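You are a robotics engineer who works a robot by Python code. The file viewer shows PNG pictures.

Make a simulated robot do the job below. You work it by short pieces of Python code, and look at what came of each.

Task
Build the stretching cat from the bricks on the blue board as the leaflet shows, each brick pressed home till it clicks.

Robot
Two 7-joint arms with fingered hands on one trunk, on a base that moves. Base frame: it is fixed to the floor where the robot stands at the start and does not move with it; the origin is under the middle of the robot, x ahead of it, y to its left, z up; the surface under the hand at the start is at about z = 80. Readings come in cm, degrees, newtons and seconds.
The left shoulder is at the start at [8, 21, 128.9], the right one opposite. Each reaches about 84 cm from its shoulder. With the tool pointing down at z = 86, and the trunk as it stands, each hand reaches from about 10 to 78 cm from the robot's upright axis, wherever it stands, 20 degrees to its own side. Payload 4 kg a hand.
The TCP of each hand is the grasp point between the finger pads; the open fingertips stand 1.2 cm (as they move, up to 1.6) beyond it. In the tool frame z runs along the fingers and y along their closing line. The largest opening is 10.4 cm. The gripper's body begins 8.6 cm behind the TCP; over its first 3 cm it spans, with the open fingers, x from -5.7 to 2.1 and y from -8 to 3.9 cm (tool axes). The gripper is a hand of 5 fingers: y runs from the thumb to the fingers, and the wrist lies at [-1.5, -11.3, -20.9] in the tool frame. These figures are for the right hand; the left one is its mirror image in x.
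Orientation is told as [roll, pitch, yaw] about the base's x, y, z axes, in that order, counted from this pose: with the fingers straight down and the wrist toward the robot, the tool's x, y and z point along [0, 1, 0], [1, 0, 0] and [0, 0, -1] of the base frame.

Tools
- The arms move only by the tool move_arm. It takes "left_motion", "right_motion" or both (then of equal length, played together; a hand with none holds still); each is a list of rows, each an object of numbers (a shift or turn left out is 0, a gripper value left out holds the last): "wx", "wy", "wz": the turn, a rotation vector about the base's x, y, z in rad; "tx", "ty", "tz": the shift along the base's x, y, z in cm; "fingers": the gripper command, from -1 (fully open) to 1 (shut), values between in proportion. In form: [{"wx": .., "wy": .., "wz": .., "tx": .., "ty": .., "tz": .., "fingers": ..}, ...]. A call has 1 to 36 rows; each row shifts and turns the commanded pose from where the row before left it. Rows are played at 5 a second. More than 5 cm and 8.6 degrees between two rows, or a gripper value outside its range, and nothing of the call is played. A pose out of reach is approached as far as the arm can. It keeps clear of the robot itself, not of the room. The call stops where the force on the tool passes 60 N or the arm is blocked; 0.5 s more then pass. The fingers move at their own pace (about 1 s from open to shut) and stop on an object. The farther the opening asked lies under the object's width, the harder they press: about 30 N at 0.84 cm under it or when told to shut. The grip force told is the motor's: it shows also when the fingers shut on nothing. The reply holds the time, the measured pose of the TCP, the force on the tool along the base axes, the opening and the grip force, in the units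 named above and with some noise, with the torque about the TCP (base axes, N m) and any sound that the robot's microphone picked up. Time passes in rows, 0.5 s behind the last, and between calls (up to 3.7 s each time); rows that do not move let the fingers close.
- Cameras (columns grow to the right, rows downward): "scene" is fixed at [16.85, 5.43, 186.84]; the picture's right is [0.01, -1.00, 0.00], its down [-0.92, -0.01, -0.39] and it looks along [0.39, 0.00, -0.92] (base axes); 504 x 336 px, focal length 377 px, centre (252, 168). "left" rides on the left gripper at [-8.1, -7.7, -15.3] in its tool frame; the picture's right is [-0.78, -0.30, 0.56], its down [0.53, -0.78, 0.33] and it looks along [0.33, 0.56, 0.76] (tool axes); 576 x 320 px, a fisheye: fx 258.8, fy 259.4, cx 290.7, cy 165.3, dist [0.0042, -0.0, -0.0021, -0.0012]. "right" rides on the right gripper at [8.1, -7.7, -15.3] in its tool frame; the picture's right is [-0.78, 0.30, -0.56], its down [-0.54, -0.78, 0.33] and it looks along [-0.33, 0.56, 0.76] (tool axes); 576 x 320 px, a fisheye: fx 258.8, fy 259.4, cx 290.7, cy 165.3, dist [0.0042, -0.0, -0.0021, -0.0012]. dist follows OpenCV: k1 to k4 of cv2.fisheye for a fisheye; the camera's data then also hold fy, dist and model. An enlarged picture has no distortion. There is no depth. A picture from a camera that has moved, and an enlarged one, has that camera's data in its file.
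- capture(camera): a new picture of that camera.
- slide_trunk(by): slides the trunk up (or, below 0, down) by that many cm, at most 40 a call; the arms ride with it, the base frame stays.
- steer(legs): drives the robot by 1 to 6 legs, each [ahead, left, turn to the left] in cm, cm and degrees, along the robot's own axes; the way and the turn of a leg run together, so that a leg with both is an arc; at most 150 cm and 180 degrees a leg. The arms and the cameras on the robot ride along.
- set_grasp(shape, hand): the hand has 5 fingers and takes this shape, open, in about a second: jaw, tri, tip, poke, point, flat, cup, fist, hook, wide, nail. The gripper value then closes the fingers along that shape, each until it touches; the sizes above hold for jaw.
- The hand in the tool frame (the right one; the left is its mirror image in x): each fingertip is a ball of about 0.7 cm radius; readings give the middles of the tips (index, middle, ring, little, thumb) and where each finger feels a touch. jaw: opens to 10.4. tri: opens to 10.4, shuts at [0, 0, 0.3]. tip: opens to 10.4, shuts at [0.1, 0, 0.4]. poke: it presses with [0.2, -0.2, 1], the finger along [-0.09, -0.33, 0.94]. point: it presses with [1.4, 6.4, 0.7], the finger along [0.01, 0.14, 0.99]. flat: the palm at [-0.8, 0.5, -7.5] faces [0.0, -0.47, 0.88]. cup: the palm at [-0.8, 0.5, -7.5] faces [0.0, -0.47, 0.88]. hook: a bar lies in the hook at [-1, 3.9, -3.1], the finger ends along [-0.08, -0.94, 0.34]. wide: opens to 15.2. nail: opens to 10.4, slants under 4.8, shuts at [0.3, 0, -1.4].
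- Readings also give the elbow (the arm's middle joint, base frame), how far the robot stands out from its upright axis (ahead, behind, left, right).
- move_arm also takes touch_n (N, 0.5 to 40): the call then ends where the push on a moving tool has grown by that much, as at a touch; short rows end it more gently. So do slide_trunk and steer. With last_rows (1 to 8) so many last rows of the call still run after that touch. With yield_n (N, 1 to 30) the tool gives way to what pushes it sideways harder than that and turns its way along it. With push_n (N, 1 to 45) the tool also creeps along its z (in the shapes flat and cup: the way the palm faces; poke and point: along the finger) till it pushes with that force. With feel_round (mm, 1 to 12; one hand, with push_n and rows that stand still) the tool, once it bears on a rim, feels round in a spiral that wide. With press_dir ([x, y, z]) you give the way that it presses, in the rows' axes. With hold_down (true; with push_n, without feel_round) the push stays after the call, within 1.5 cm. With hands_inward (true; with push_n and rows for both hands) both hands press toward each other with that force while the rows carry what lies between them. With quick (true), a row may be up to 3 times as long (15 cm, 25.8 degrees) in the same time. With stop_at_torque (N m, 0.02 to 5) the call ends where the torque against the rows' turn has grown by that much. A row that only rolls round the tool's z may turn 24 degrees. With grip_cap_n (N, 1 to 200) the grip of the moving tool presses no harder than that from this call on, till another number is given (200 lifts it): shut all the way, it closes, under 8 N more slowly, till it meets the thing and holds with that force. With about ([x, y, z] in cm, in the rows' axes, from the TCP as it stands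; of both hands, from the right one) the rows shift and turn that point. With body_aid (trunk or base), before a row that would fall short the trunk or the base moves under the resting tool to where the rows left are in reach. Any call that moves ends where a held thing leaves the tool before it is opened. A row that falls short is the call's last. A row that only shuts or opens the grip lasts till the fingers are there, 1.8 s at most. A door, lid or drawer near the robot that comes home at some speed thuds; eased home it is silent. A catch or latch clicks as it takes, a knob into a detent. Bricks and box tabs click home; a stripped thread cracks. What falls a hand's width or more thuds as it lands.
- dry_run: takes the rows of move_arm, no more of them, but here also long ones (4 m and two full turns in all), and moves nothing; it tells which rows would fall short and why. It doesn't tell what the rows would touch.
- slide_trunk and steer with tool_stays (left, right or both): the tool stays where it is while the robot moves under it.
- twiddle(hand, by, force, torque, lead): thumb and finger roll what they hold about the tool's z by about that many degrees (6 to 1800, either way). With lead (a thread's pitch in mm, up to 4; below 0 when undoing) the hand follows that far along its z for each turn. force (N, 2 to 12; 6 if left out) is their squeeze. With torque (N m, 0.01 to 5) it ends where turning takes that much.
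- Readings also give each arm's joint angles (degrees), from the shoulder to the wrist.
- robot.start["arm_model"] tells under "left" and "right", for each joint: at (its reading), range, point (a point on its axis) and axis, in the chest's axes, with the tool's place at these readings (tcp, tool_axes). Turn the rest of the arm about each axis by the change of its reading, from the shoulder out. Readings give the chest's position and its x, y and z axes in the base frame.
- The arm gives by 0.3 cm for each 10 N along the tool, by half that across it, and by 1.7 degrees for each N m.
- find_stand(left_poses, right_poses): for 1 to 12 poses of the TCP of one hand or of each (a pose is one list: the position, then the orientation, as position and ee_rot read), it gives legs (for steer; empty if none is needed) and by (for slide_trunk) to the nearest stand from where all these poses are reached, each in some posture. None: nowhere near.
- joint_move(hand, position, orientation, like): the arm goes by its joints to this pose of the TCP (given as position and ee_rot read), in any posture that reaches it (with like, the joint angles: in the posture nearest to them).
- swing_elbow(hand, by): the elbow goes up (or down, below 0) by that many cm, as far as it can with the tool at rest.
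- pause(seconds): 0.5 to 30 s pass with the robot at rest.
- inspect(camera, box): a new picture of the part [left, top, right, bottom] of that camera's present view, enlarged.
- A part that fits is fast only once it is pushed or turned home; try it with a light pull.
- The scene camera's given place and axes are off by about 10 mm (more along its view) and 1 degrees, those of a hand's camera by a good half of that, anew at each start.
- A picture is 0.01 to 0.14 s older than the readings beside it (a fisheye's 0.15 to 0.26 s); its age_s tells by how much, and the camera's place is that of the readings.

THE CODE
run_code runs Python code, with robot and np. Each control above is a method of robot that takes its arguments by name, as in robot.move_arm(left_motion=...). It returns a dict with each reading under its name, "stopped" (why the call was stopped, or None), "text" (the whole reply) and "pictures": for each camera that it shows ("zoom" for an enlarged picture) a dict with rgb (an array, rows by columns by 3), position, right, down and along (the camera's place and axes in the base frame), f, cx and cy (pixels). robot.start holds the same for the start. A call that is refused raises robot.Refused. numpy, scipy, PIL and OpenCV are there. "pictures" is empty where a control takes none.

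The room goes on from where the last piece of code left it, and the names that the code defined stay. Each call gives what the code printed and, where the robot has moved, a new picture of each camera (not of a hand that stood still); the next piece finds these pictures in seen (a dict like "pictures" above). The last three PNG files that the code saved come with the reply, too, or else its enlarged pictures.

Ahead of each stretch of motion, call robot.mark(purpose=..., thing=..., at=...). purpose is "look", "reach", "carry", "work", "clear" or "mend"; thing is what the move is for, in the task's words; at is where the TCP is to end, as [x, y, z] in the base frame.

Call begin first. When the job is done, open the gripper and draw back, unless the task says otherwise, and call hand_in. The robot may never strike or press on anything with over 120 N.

Request:
begin()

```text
The code runs in /workdir/runs/start0.
t: 0.0
left_position: [52.63, 16.57, 104.35]
left_ee_rot: [0.0, 0.1, 0.1]
left_contact_force: [0.2, 0.3, 0.0]
left_wrist_torque: [-0.01, 0.0, 0.05]
left_gripper_width: 10.38
left_grip_force: 0.0
left_shape: jaw
left_fingertips: [[-0.64, 5.82, 0.27], [1.13, 5.99, 0.37], [2.81, 6.03, -0.03], [4.27, 5.72, -1.95], [-0.06, -5.9, 0.24]]
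left_joint angles: [-4.1, 29.2, -1.7, 110.5, -2.8, -101.7, 4.4]
left_elbow: [21.0, 20.24, 101.68]
right_position: [40.83, -21.92, 107.08]
right_ee_rot: [-0.2, 0.1, 0.0]
right_contact_force: [0.2, 0.5, 0.1]
right_wrist_torque: [-0.05, -0.01, 0.01]
right_gripper_width: 10.37
right_grip_force: 0.1
right_shape: jaw
right_fingertips: [[0.64, 5.81, 0.28], [-1.14, 5.96, 0.38], [-2.82, 5.99, 0.01], [-4.28, 5.74, -1.92], [-0.09, -5.88, 0.22]]
right_joint angles: [21.2, 21.2, -15.3, 135.7, 9.5, -117.5, 2.4]
right_elbow: [16.37, -24.9, 100.22]
trunk travel left (down, up): [-66.4, 17.6]
robot x, y, heading: [0.14, -0.11, 0.0]
stands out: [60.3, 26.9, 27.9, 29.9]
chest position: [2.92, -0.01, 129.12]
chest axes: [[0.9998, 0.0, -0.0221], [0.0, 1.0, 0.0002], [0.0221, -0.0002, 0.9998]]
at 0 s; pictures: scene, right, left
```

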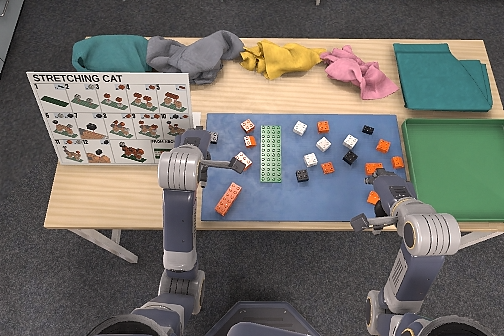

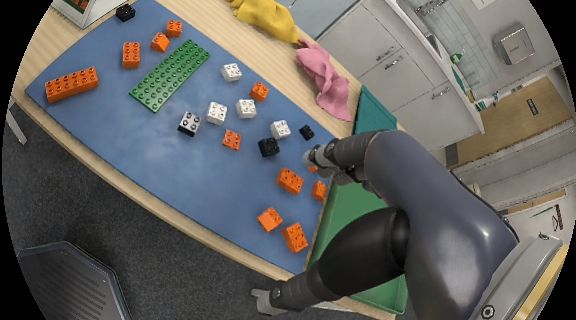

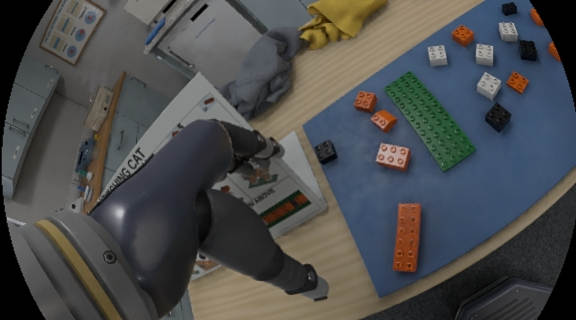

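```python
from PIL import Image
import cv2
print(robot.start.keys())
r=robot.inspect(camera="scene", box=[20,65,200,175])
z=r['pictures']['zoom']; print(z['rgb'].shape, {k:v for k,v in z.items() if k!='rgb'})
Image.fromarray(z['rgb']).save('leaf.png')
r=robot.inspect(camera="scene", box=[195,105,415,230])
z=r['pictures']['zoom']; print(z['rgb'].shape, {k:v for k,v in z.items() if k!='rgb'})
Image.fromarray(z['rgb']).save('board.png')
print(robot.start['arm_model'])
```

```text
dict_keys(['stopped', 'text', 't', 'left_position', 'left_ee_rot', 'left_contact_force', 'left_wrist_torque', 'left_gripper_width', 'left_grip_force', 'left_shape', 'left_fingertips', 'left_joint angles', 'left_elbow', 'right_position', 'right_ee_rot', 'right_contact_force', 'right_wrist_torque', 'right_gripper_width', 'right_grip_force', 'right_shape', 'right_fingertips', 'right_joint angles', 'right_elbow', 'trunk travel left (down, up)', 'robot x, y, heading', 'stands out', 'chest position', 'chest axes', 'pictures', 'arm_model'])
(336, 504, 3) {'position': array([ 16.85,   5.43, 186.84]), 'right': array([ 0.0104, -0.9999,  0.    ]), 'down': array([-0.9223, -0.0096, -0.3863]), 'along': array([ 0.3863,  0.004 , -0.9224]), 'f': 1055.5, 'cx': 649.6, 'cy': 302.4, 'age_s': 0.044}
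(336, 504, 3) {'position': array([ 16.85,   5.43, 186.84]), 'right': array([ 0.0104, -0.9999,  0.    ]), 'down': array([-0.9223, -0.0096, -0.3863]), 'along': array([ 0.3863,  0.004 , -0.9224]), 'f': 863.6, 'cx': 130.6, 'cy': 169.1, 'age_s': 0.044}
{'left': {'at': [-4.09, 29.2, -1.69, 110.55, -2.78, -101.69, 4.39], 'range': [[-107.0, 107.0], [-66.0, 124.0], [-147.0, 147.0], [2.0, 147.0], [-164.0, 164.0], [-115.0, 115.0], [-172.0, 172.0]], 'point': [[5.0, 21.03, 6.87], [5.15, 21.03, -0.13], [9.71, 20.71, -7.88], [18.61, 20.16, -27.0], [23.07, 19.59, -18.28], [35.82, 18.09, -2.43], [40.27, 18.08, -7.83]], 'axis': [[-0.0221, 0.0002, 0.9998], [-0.0712, -0.9975, -0.0014], [-0.5058, 0.0349, 0.862], [-0.0966, -0.9952, -0.0164], [-0.6251, 0.0735, -0.777], [-0.0589, -0.9972, -0.0469], [-0.6355, 0.0012, 0.7721]], 'slides': [False, False, False, False, False, False, False], 'tcp': [48.05, 16.55, -22.84], 'tool_axes': [[-0.0002, 1.0, -0.0017], [0.9991, 0.0002, 0.0429], [0.0429, -0.0017, -0.9991]]}, 'right': {'at': [21.21, 21.24, -15.35, 135.66, 9.5, -117.48, 2.4], 'range': [[-107.0, 107.0], [-66.0, 124.0], [-147.0, 147.0], [2.0, 147.0], [-164.0, 164.0], [-115.0, 115.0], [-172.0, 172.0]], 'point': [[5.0, -20.97, 6.88], [5.15, -20.97, -0.12], [8.38, -22.16, -8.44], [14.05, -24.76, -28.59], [15.98, -24.08, -19.0], [23.95, -23.29, -0.24], [28.4, -23.31, -5.64]], 'axis': [[0.0221, -0.0002, -0.9998], [-0.3617, -0.9322, -0.0078], [0.3582, -0.1313, -0.9244], [-0.1211, -0.9882, 0.0934], [0.3908, 0.0391, 0.9196], [0.0311, -0.9991, 0.0292], [0.6358, -0.0027, -0.7718]], 'slides': [False, False, False, False, False, False, False], 'tcp': [36.19, -21.85, -20.65], 'tool_axes': [[0.0012, 1.0, -0.0025], [0.9991, -0.0011, 0.0433], [0.0433, -0.0026, -0.9991]]}}
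at 0 s; pictures: leaf.png, board.png
```

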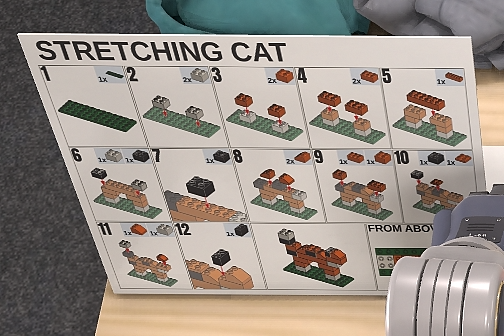

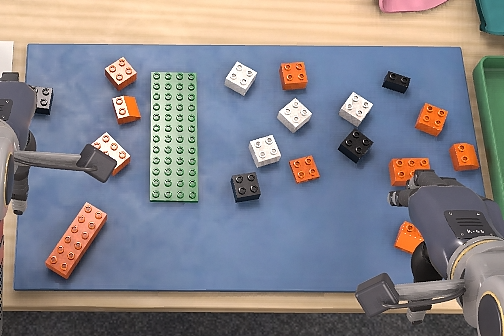

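```python
def zoom(cam, box, name=None, s=2):
    r=robot.inspect(camera=cam, box=box)
    z=r['pictures']['zoom']
    if name:
        im=Image.fromarray(z['rgb']); im=im.resize((im.width*s,im.height*s),Image.LANCZOS); im.save(name)
    return z
z1=zoom('scene',[30,80,114,136],'a.png',3)
z2=zoom('scene',[110,80,194,136],'b.png',3)
z3=zoom('scene',[48,115,132,171],'c.png',3)
```

```text
at 0 s; pictures: a.png, b.png, c.png
```

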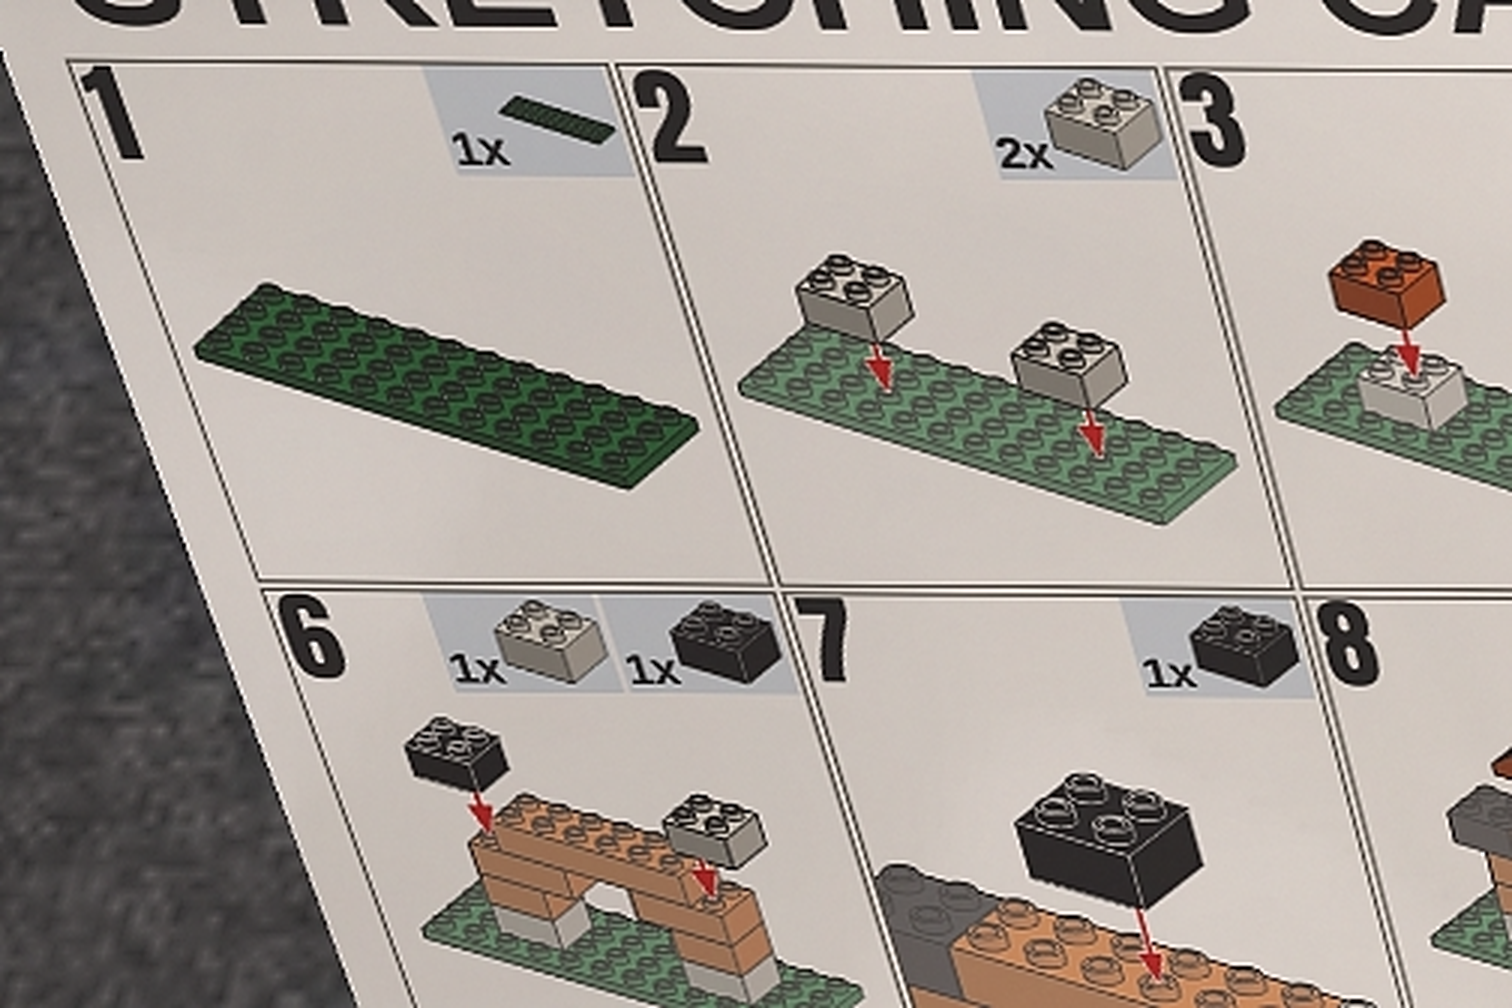

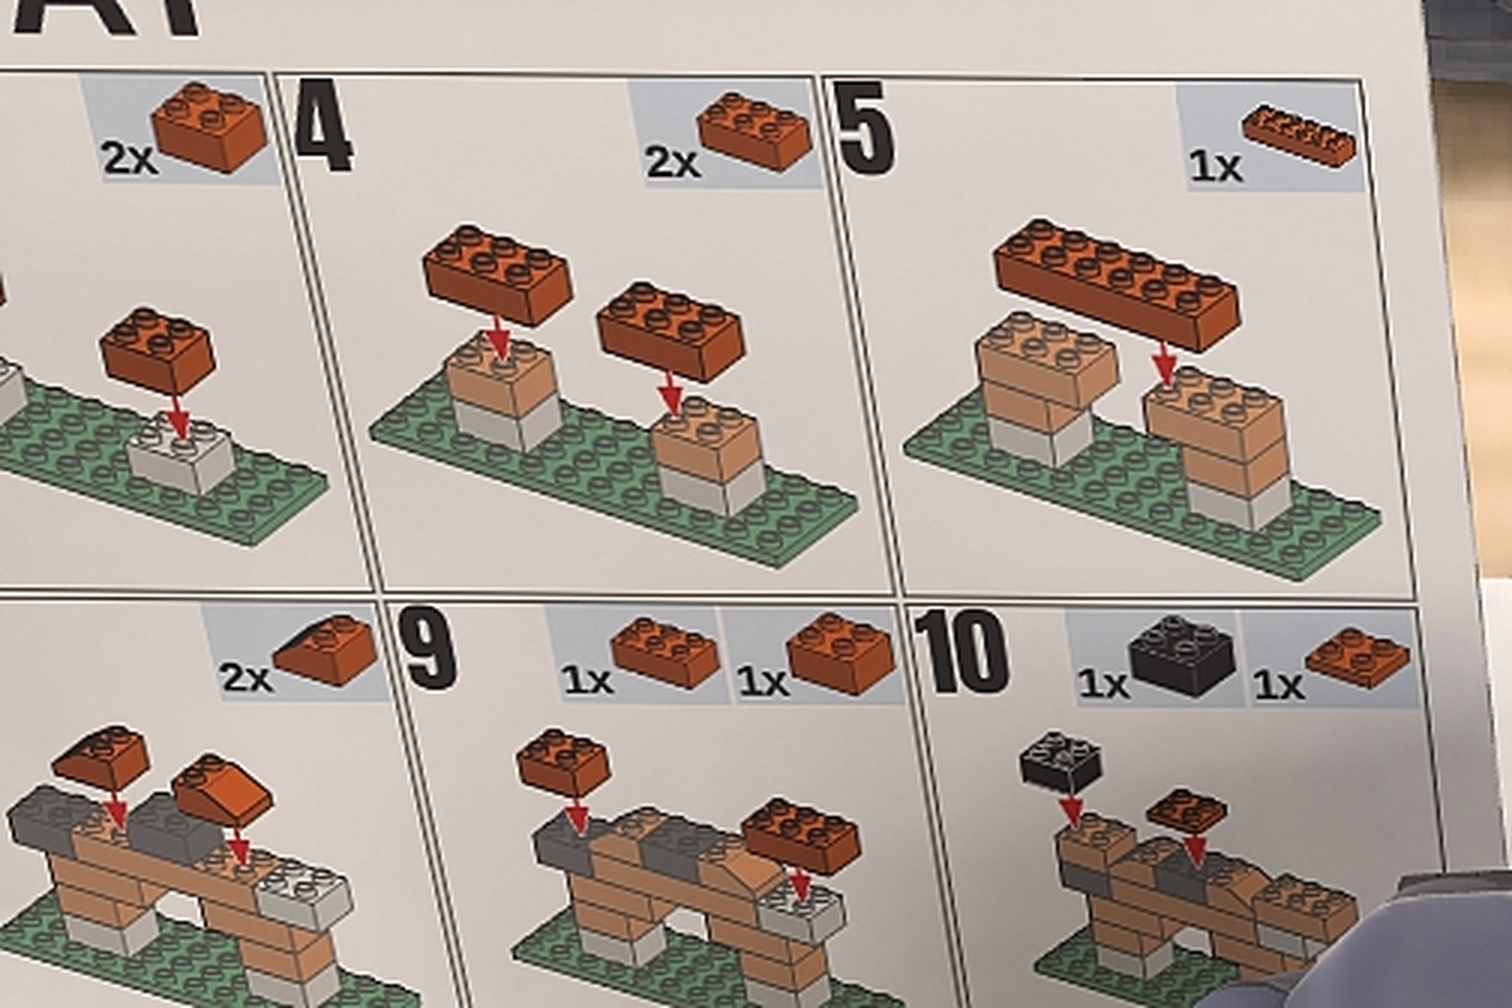

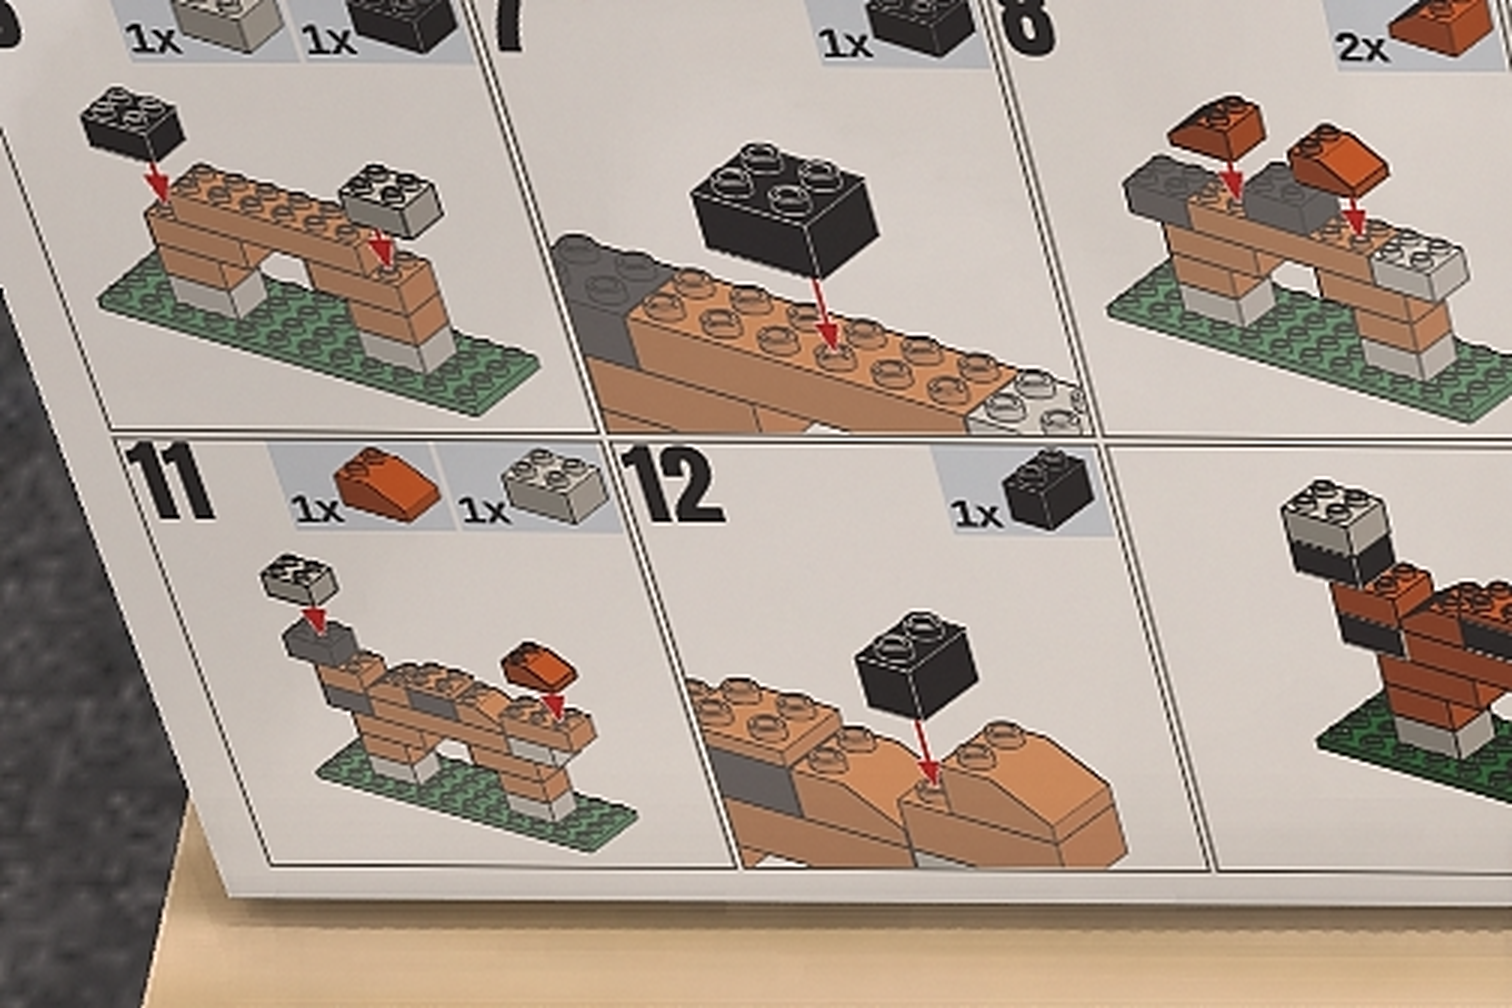

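```python
z1=zoom('scene',[110,115,194,171],'a.png',3)
z2=zoom('left',[200,130,340,250],'b.png',2)
z3=zoom('left',[300,50,576,300],'c.png',2)
print({k:v for k,v in z2.items() if k!='rgb'})
```

```text
{'position': array([ 45.16,   8.5 , 119.76]), 'right': array([-0.296 , -0.7771, -0.5554]), 'down': array([-0.778 ,  0.5335, -0.3319]), 'along': array([ 0.5541,  0.3338, -0.7625]), 'f': 993.6, 'cx': 377.2, 'cy': 183.1, 'age_s': 0.168}
at 0 s; pictures: a.png, b.png, c.png
```

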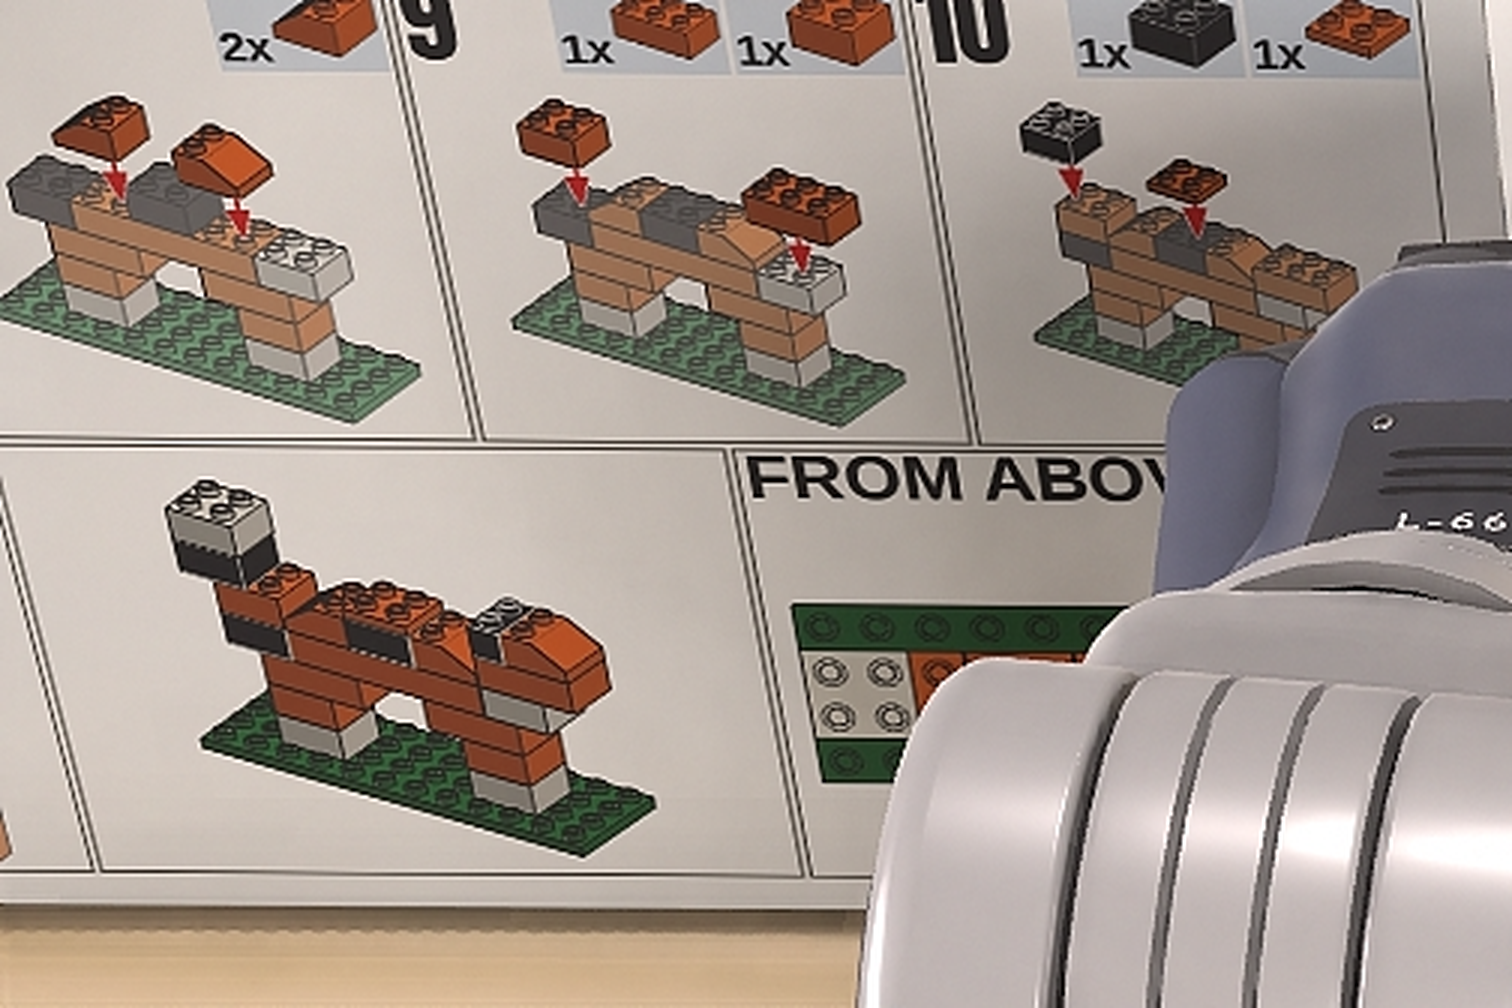

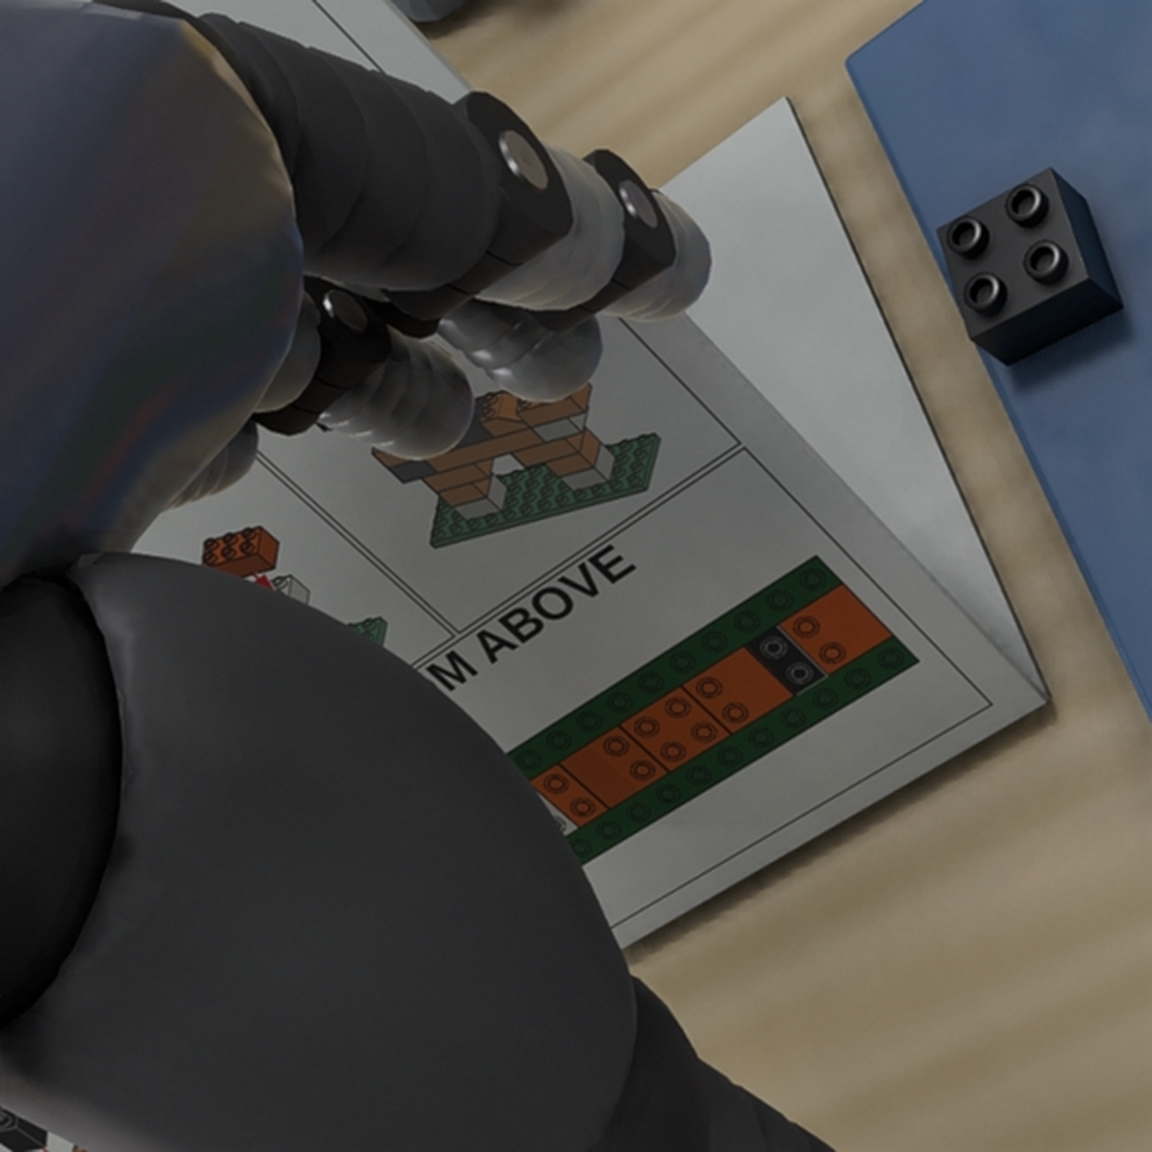

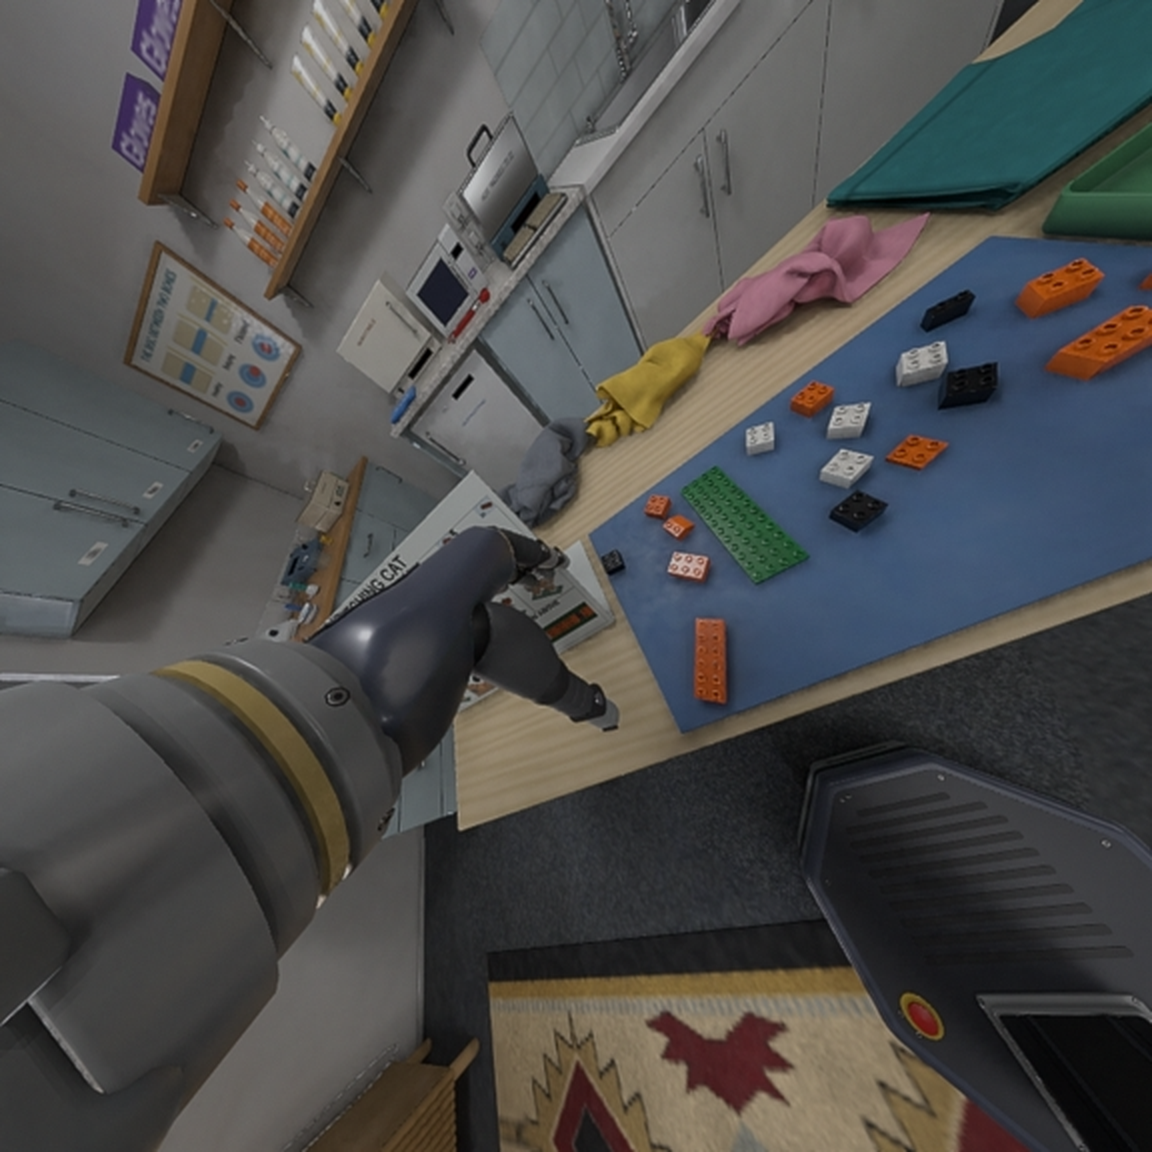

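```python
S={}
S['a']=zoom('scene',[205,112,289,168],'a.png',3)
S['b']=zoom('scene',[205,160,289,216],'b.png',3)
S['c']=zoom('scene',[285,112,369,168],'c.png',3)
S['d']=zoom('scene',[255,145,339,201])
S['e']=zoom('scene',[335,118,419,174])
S['f']=zoom('scene',[335,160,419,216])
S['p']=zoom('scene',[220,120,319,186])
```

```text
at 0 s; pictures: a.png, b.png, c.png
```

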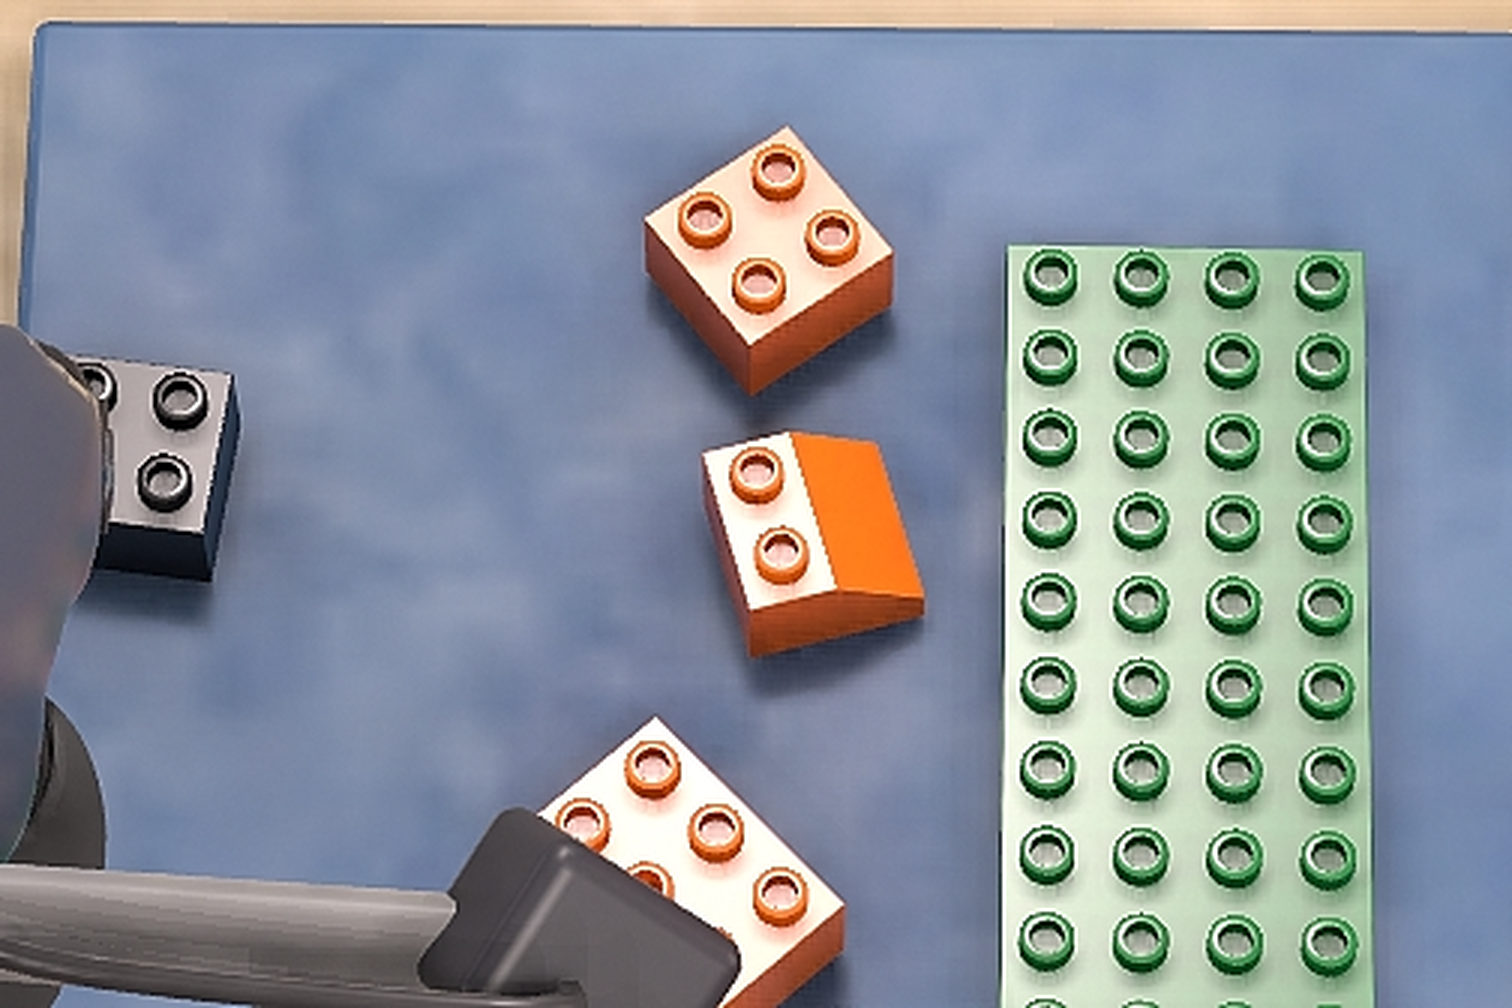

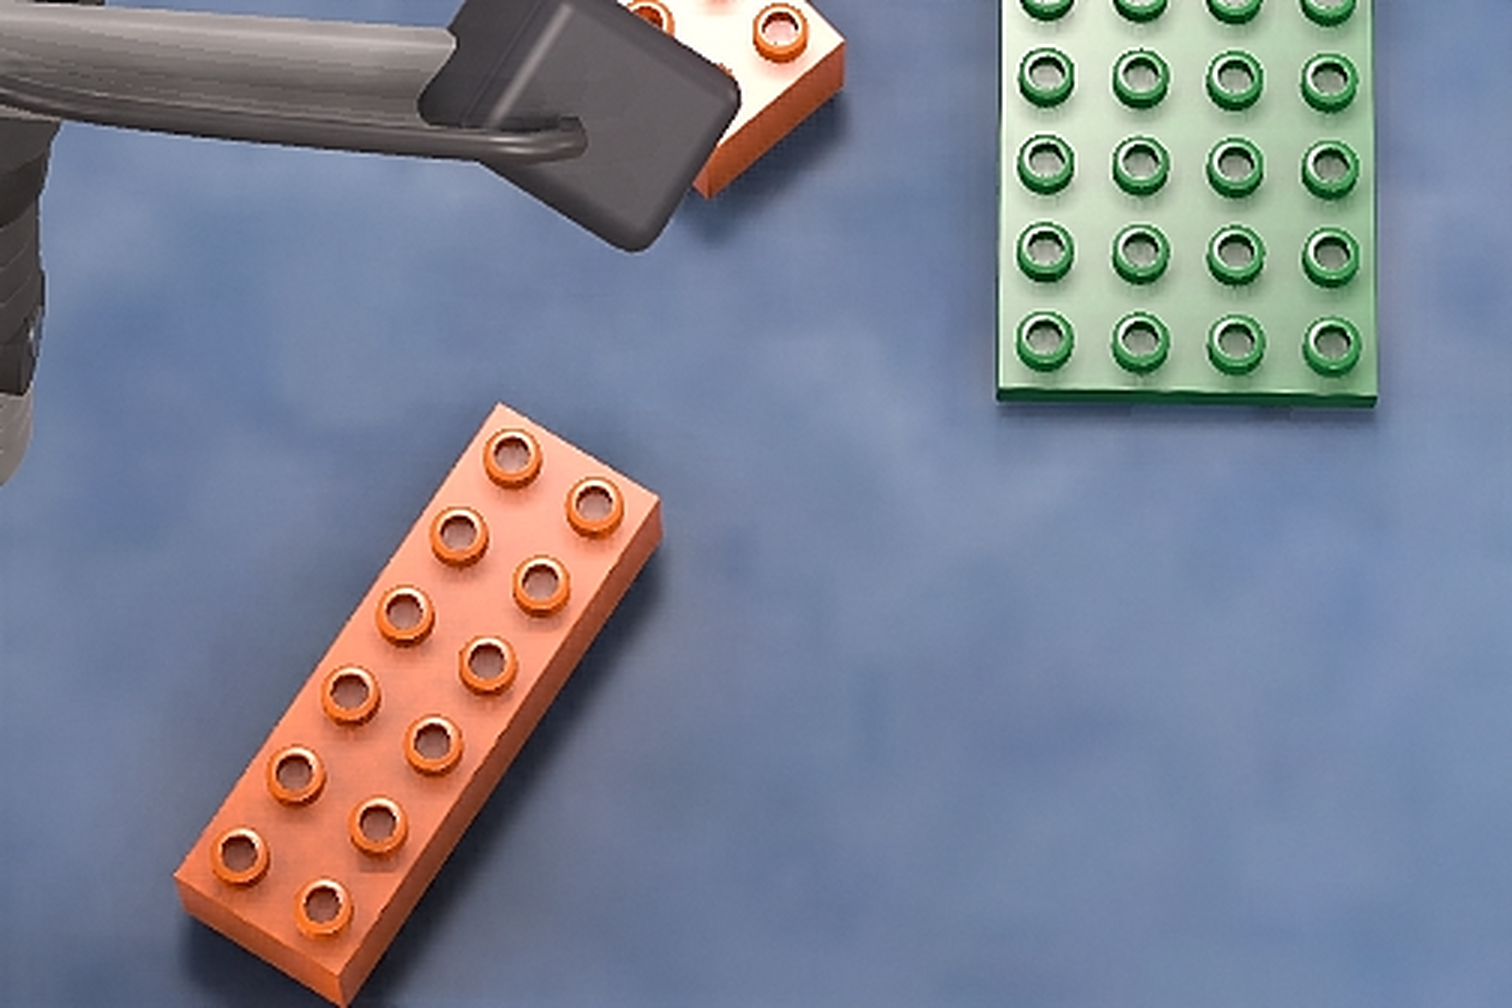

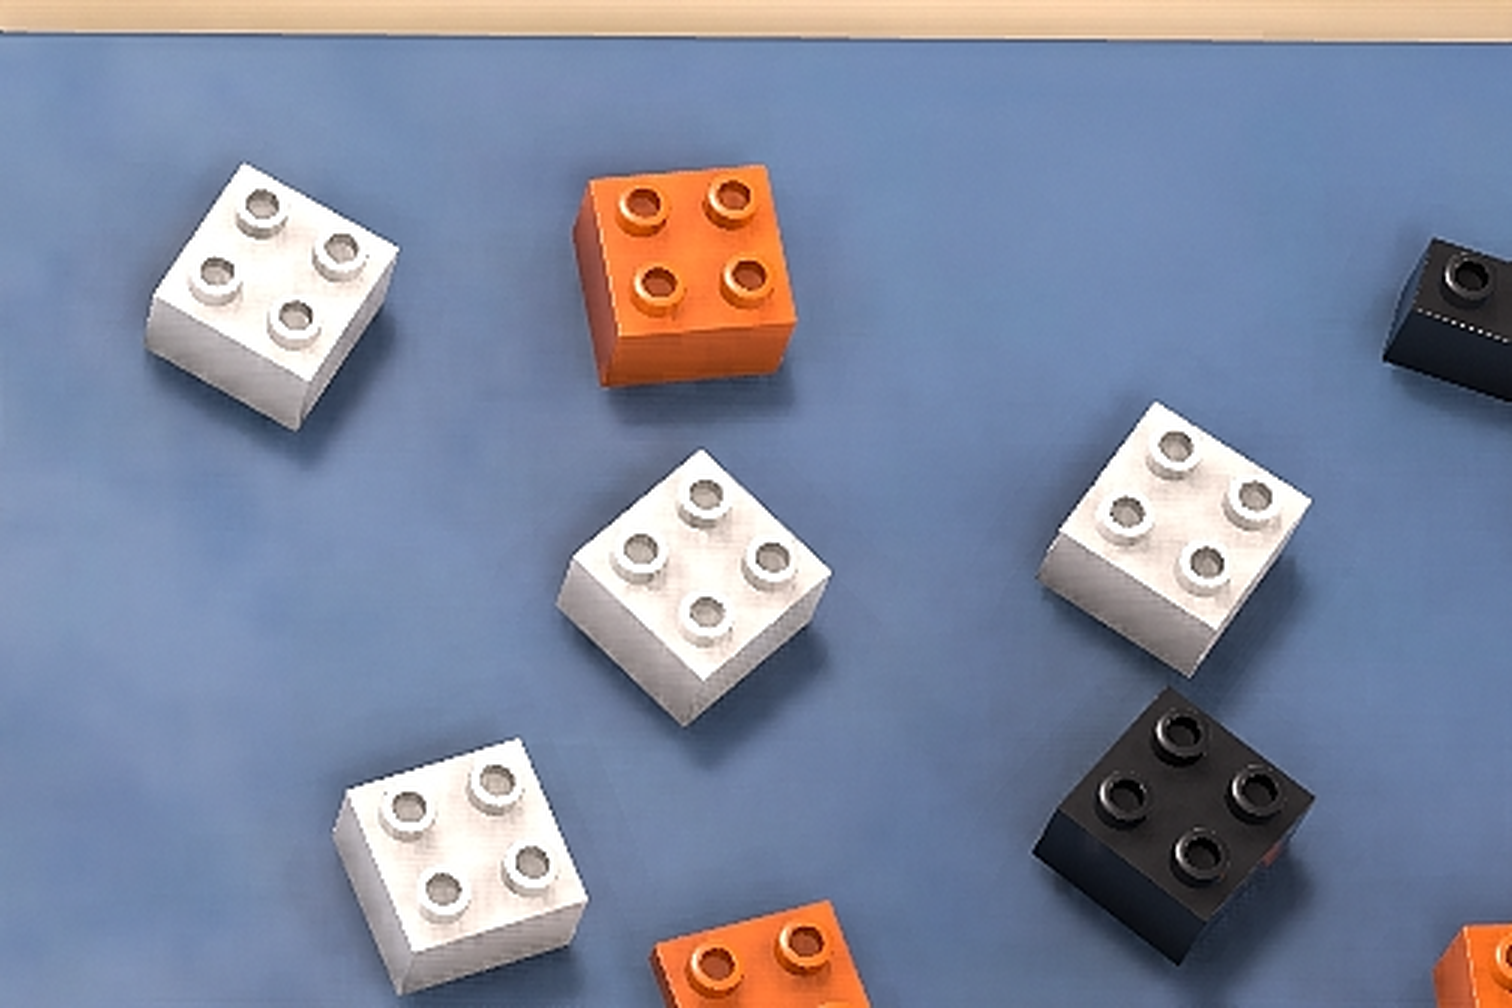

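```python
def save(z,name,s=2):
    im=Image.fromarray(z['rgb'] if isinstance(z,dict) else z); im=im.resize((int(im.width*s),int(im.height*s)),Image.LANCZOS); im.save(name)
save(S['e'],'a.png',3)
R0={}
R0['a']=zoom('right',[230,140,340,260],'b.png',2)
R0['b']=zoom('right',[160,40,320,170],'c.png',2)
for k in R0: print({kk:v for kk,v in R0[k].items() if kk!='rgb'},R0[k]['rgb'].shape)
```

```text
{'position': array([ 33.18, -13.74, 122.39]), 'right': array([ 0.2946, -0.775 ,  0.559 ]), 'down': array([-0.7778, -0.5343, -0.3309]), 'along': array([ 0.5551, -0.3374, -0.7603]), 'f': 1177.8, 'cx': 316.2, 'cy': 117.3, 'age_s': 0.187} (576, 576, 3)
{'position': array([ 33.18, -13.74, 122.39]), 'right': array([ 0.2946, -0.775 ,  0.559 ]), 'down': array([-0.7778, -0.5343, -0.3309]), 'along': array([ 0.5551, -0.3374, -0.7603]), 'f': 790.1, 'cx': 478.5, 'cy': 508.7, 'age_s': 0.187} (576, 576, 3)
at 0 s; pictures: a.png, b.png, c.png
```

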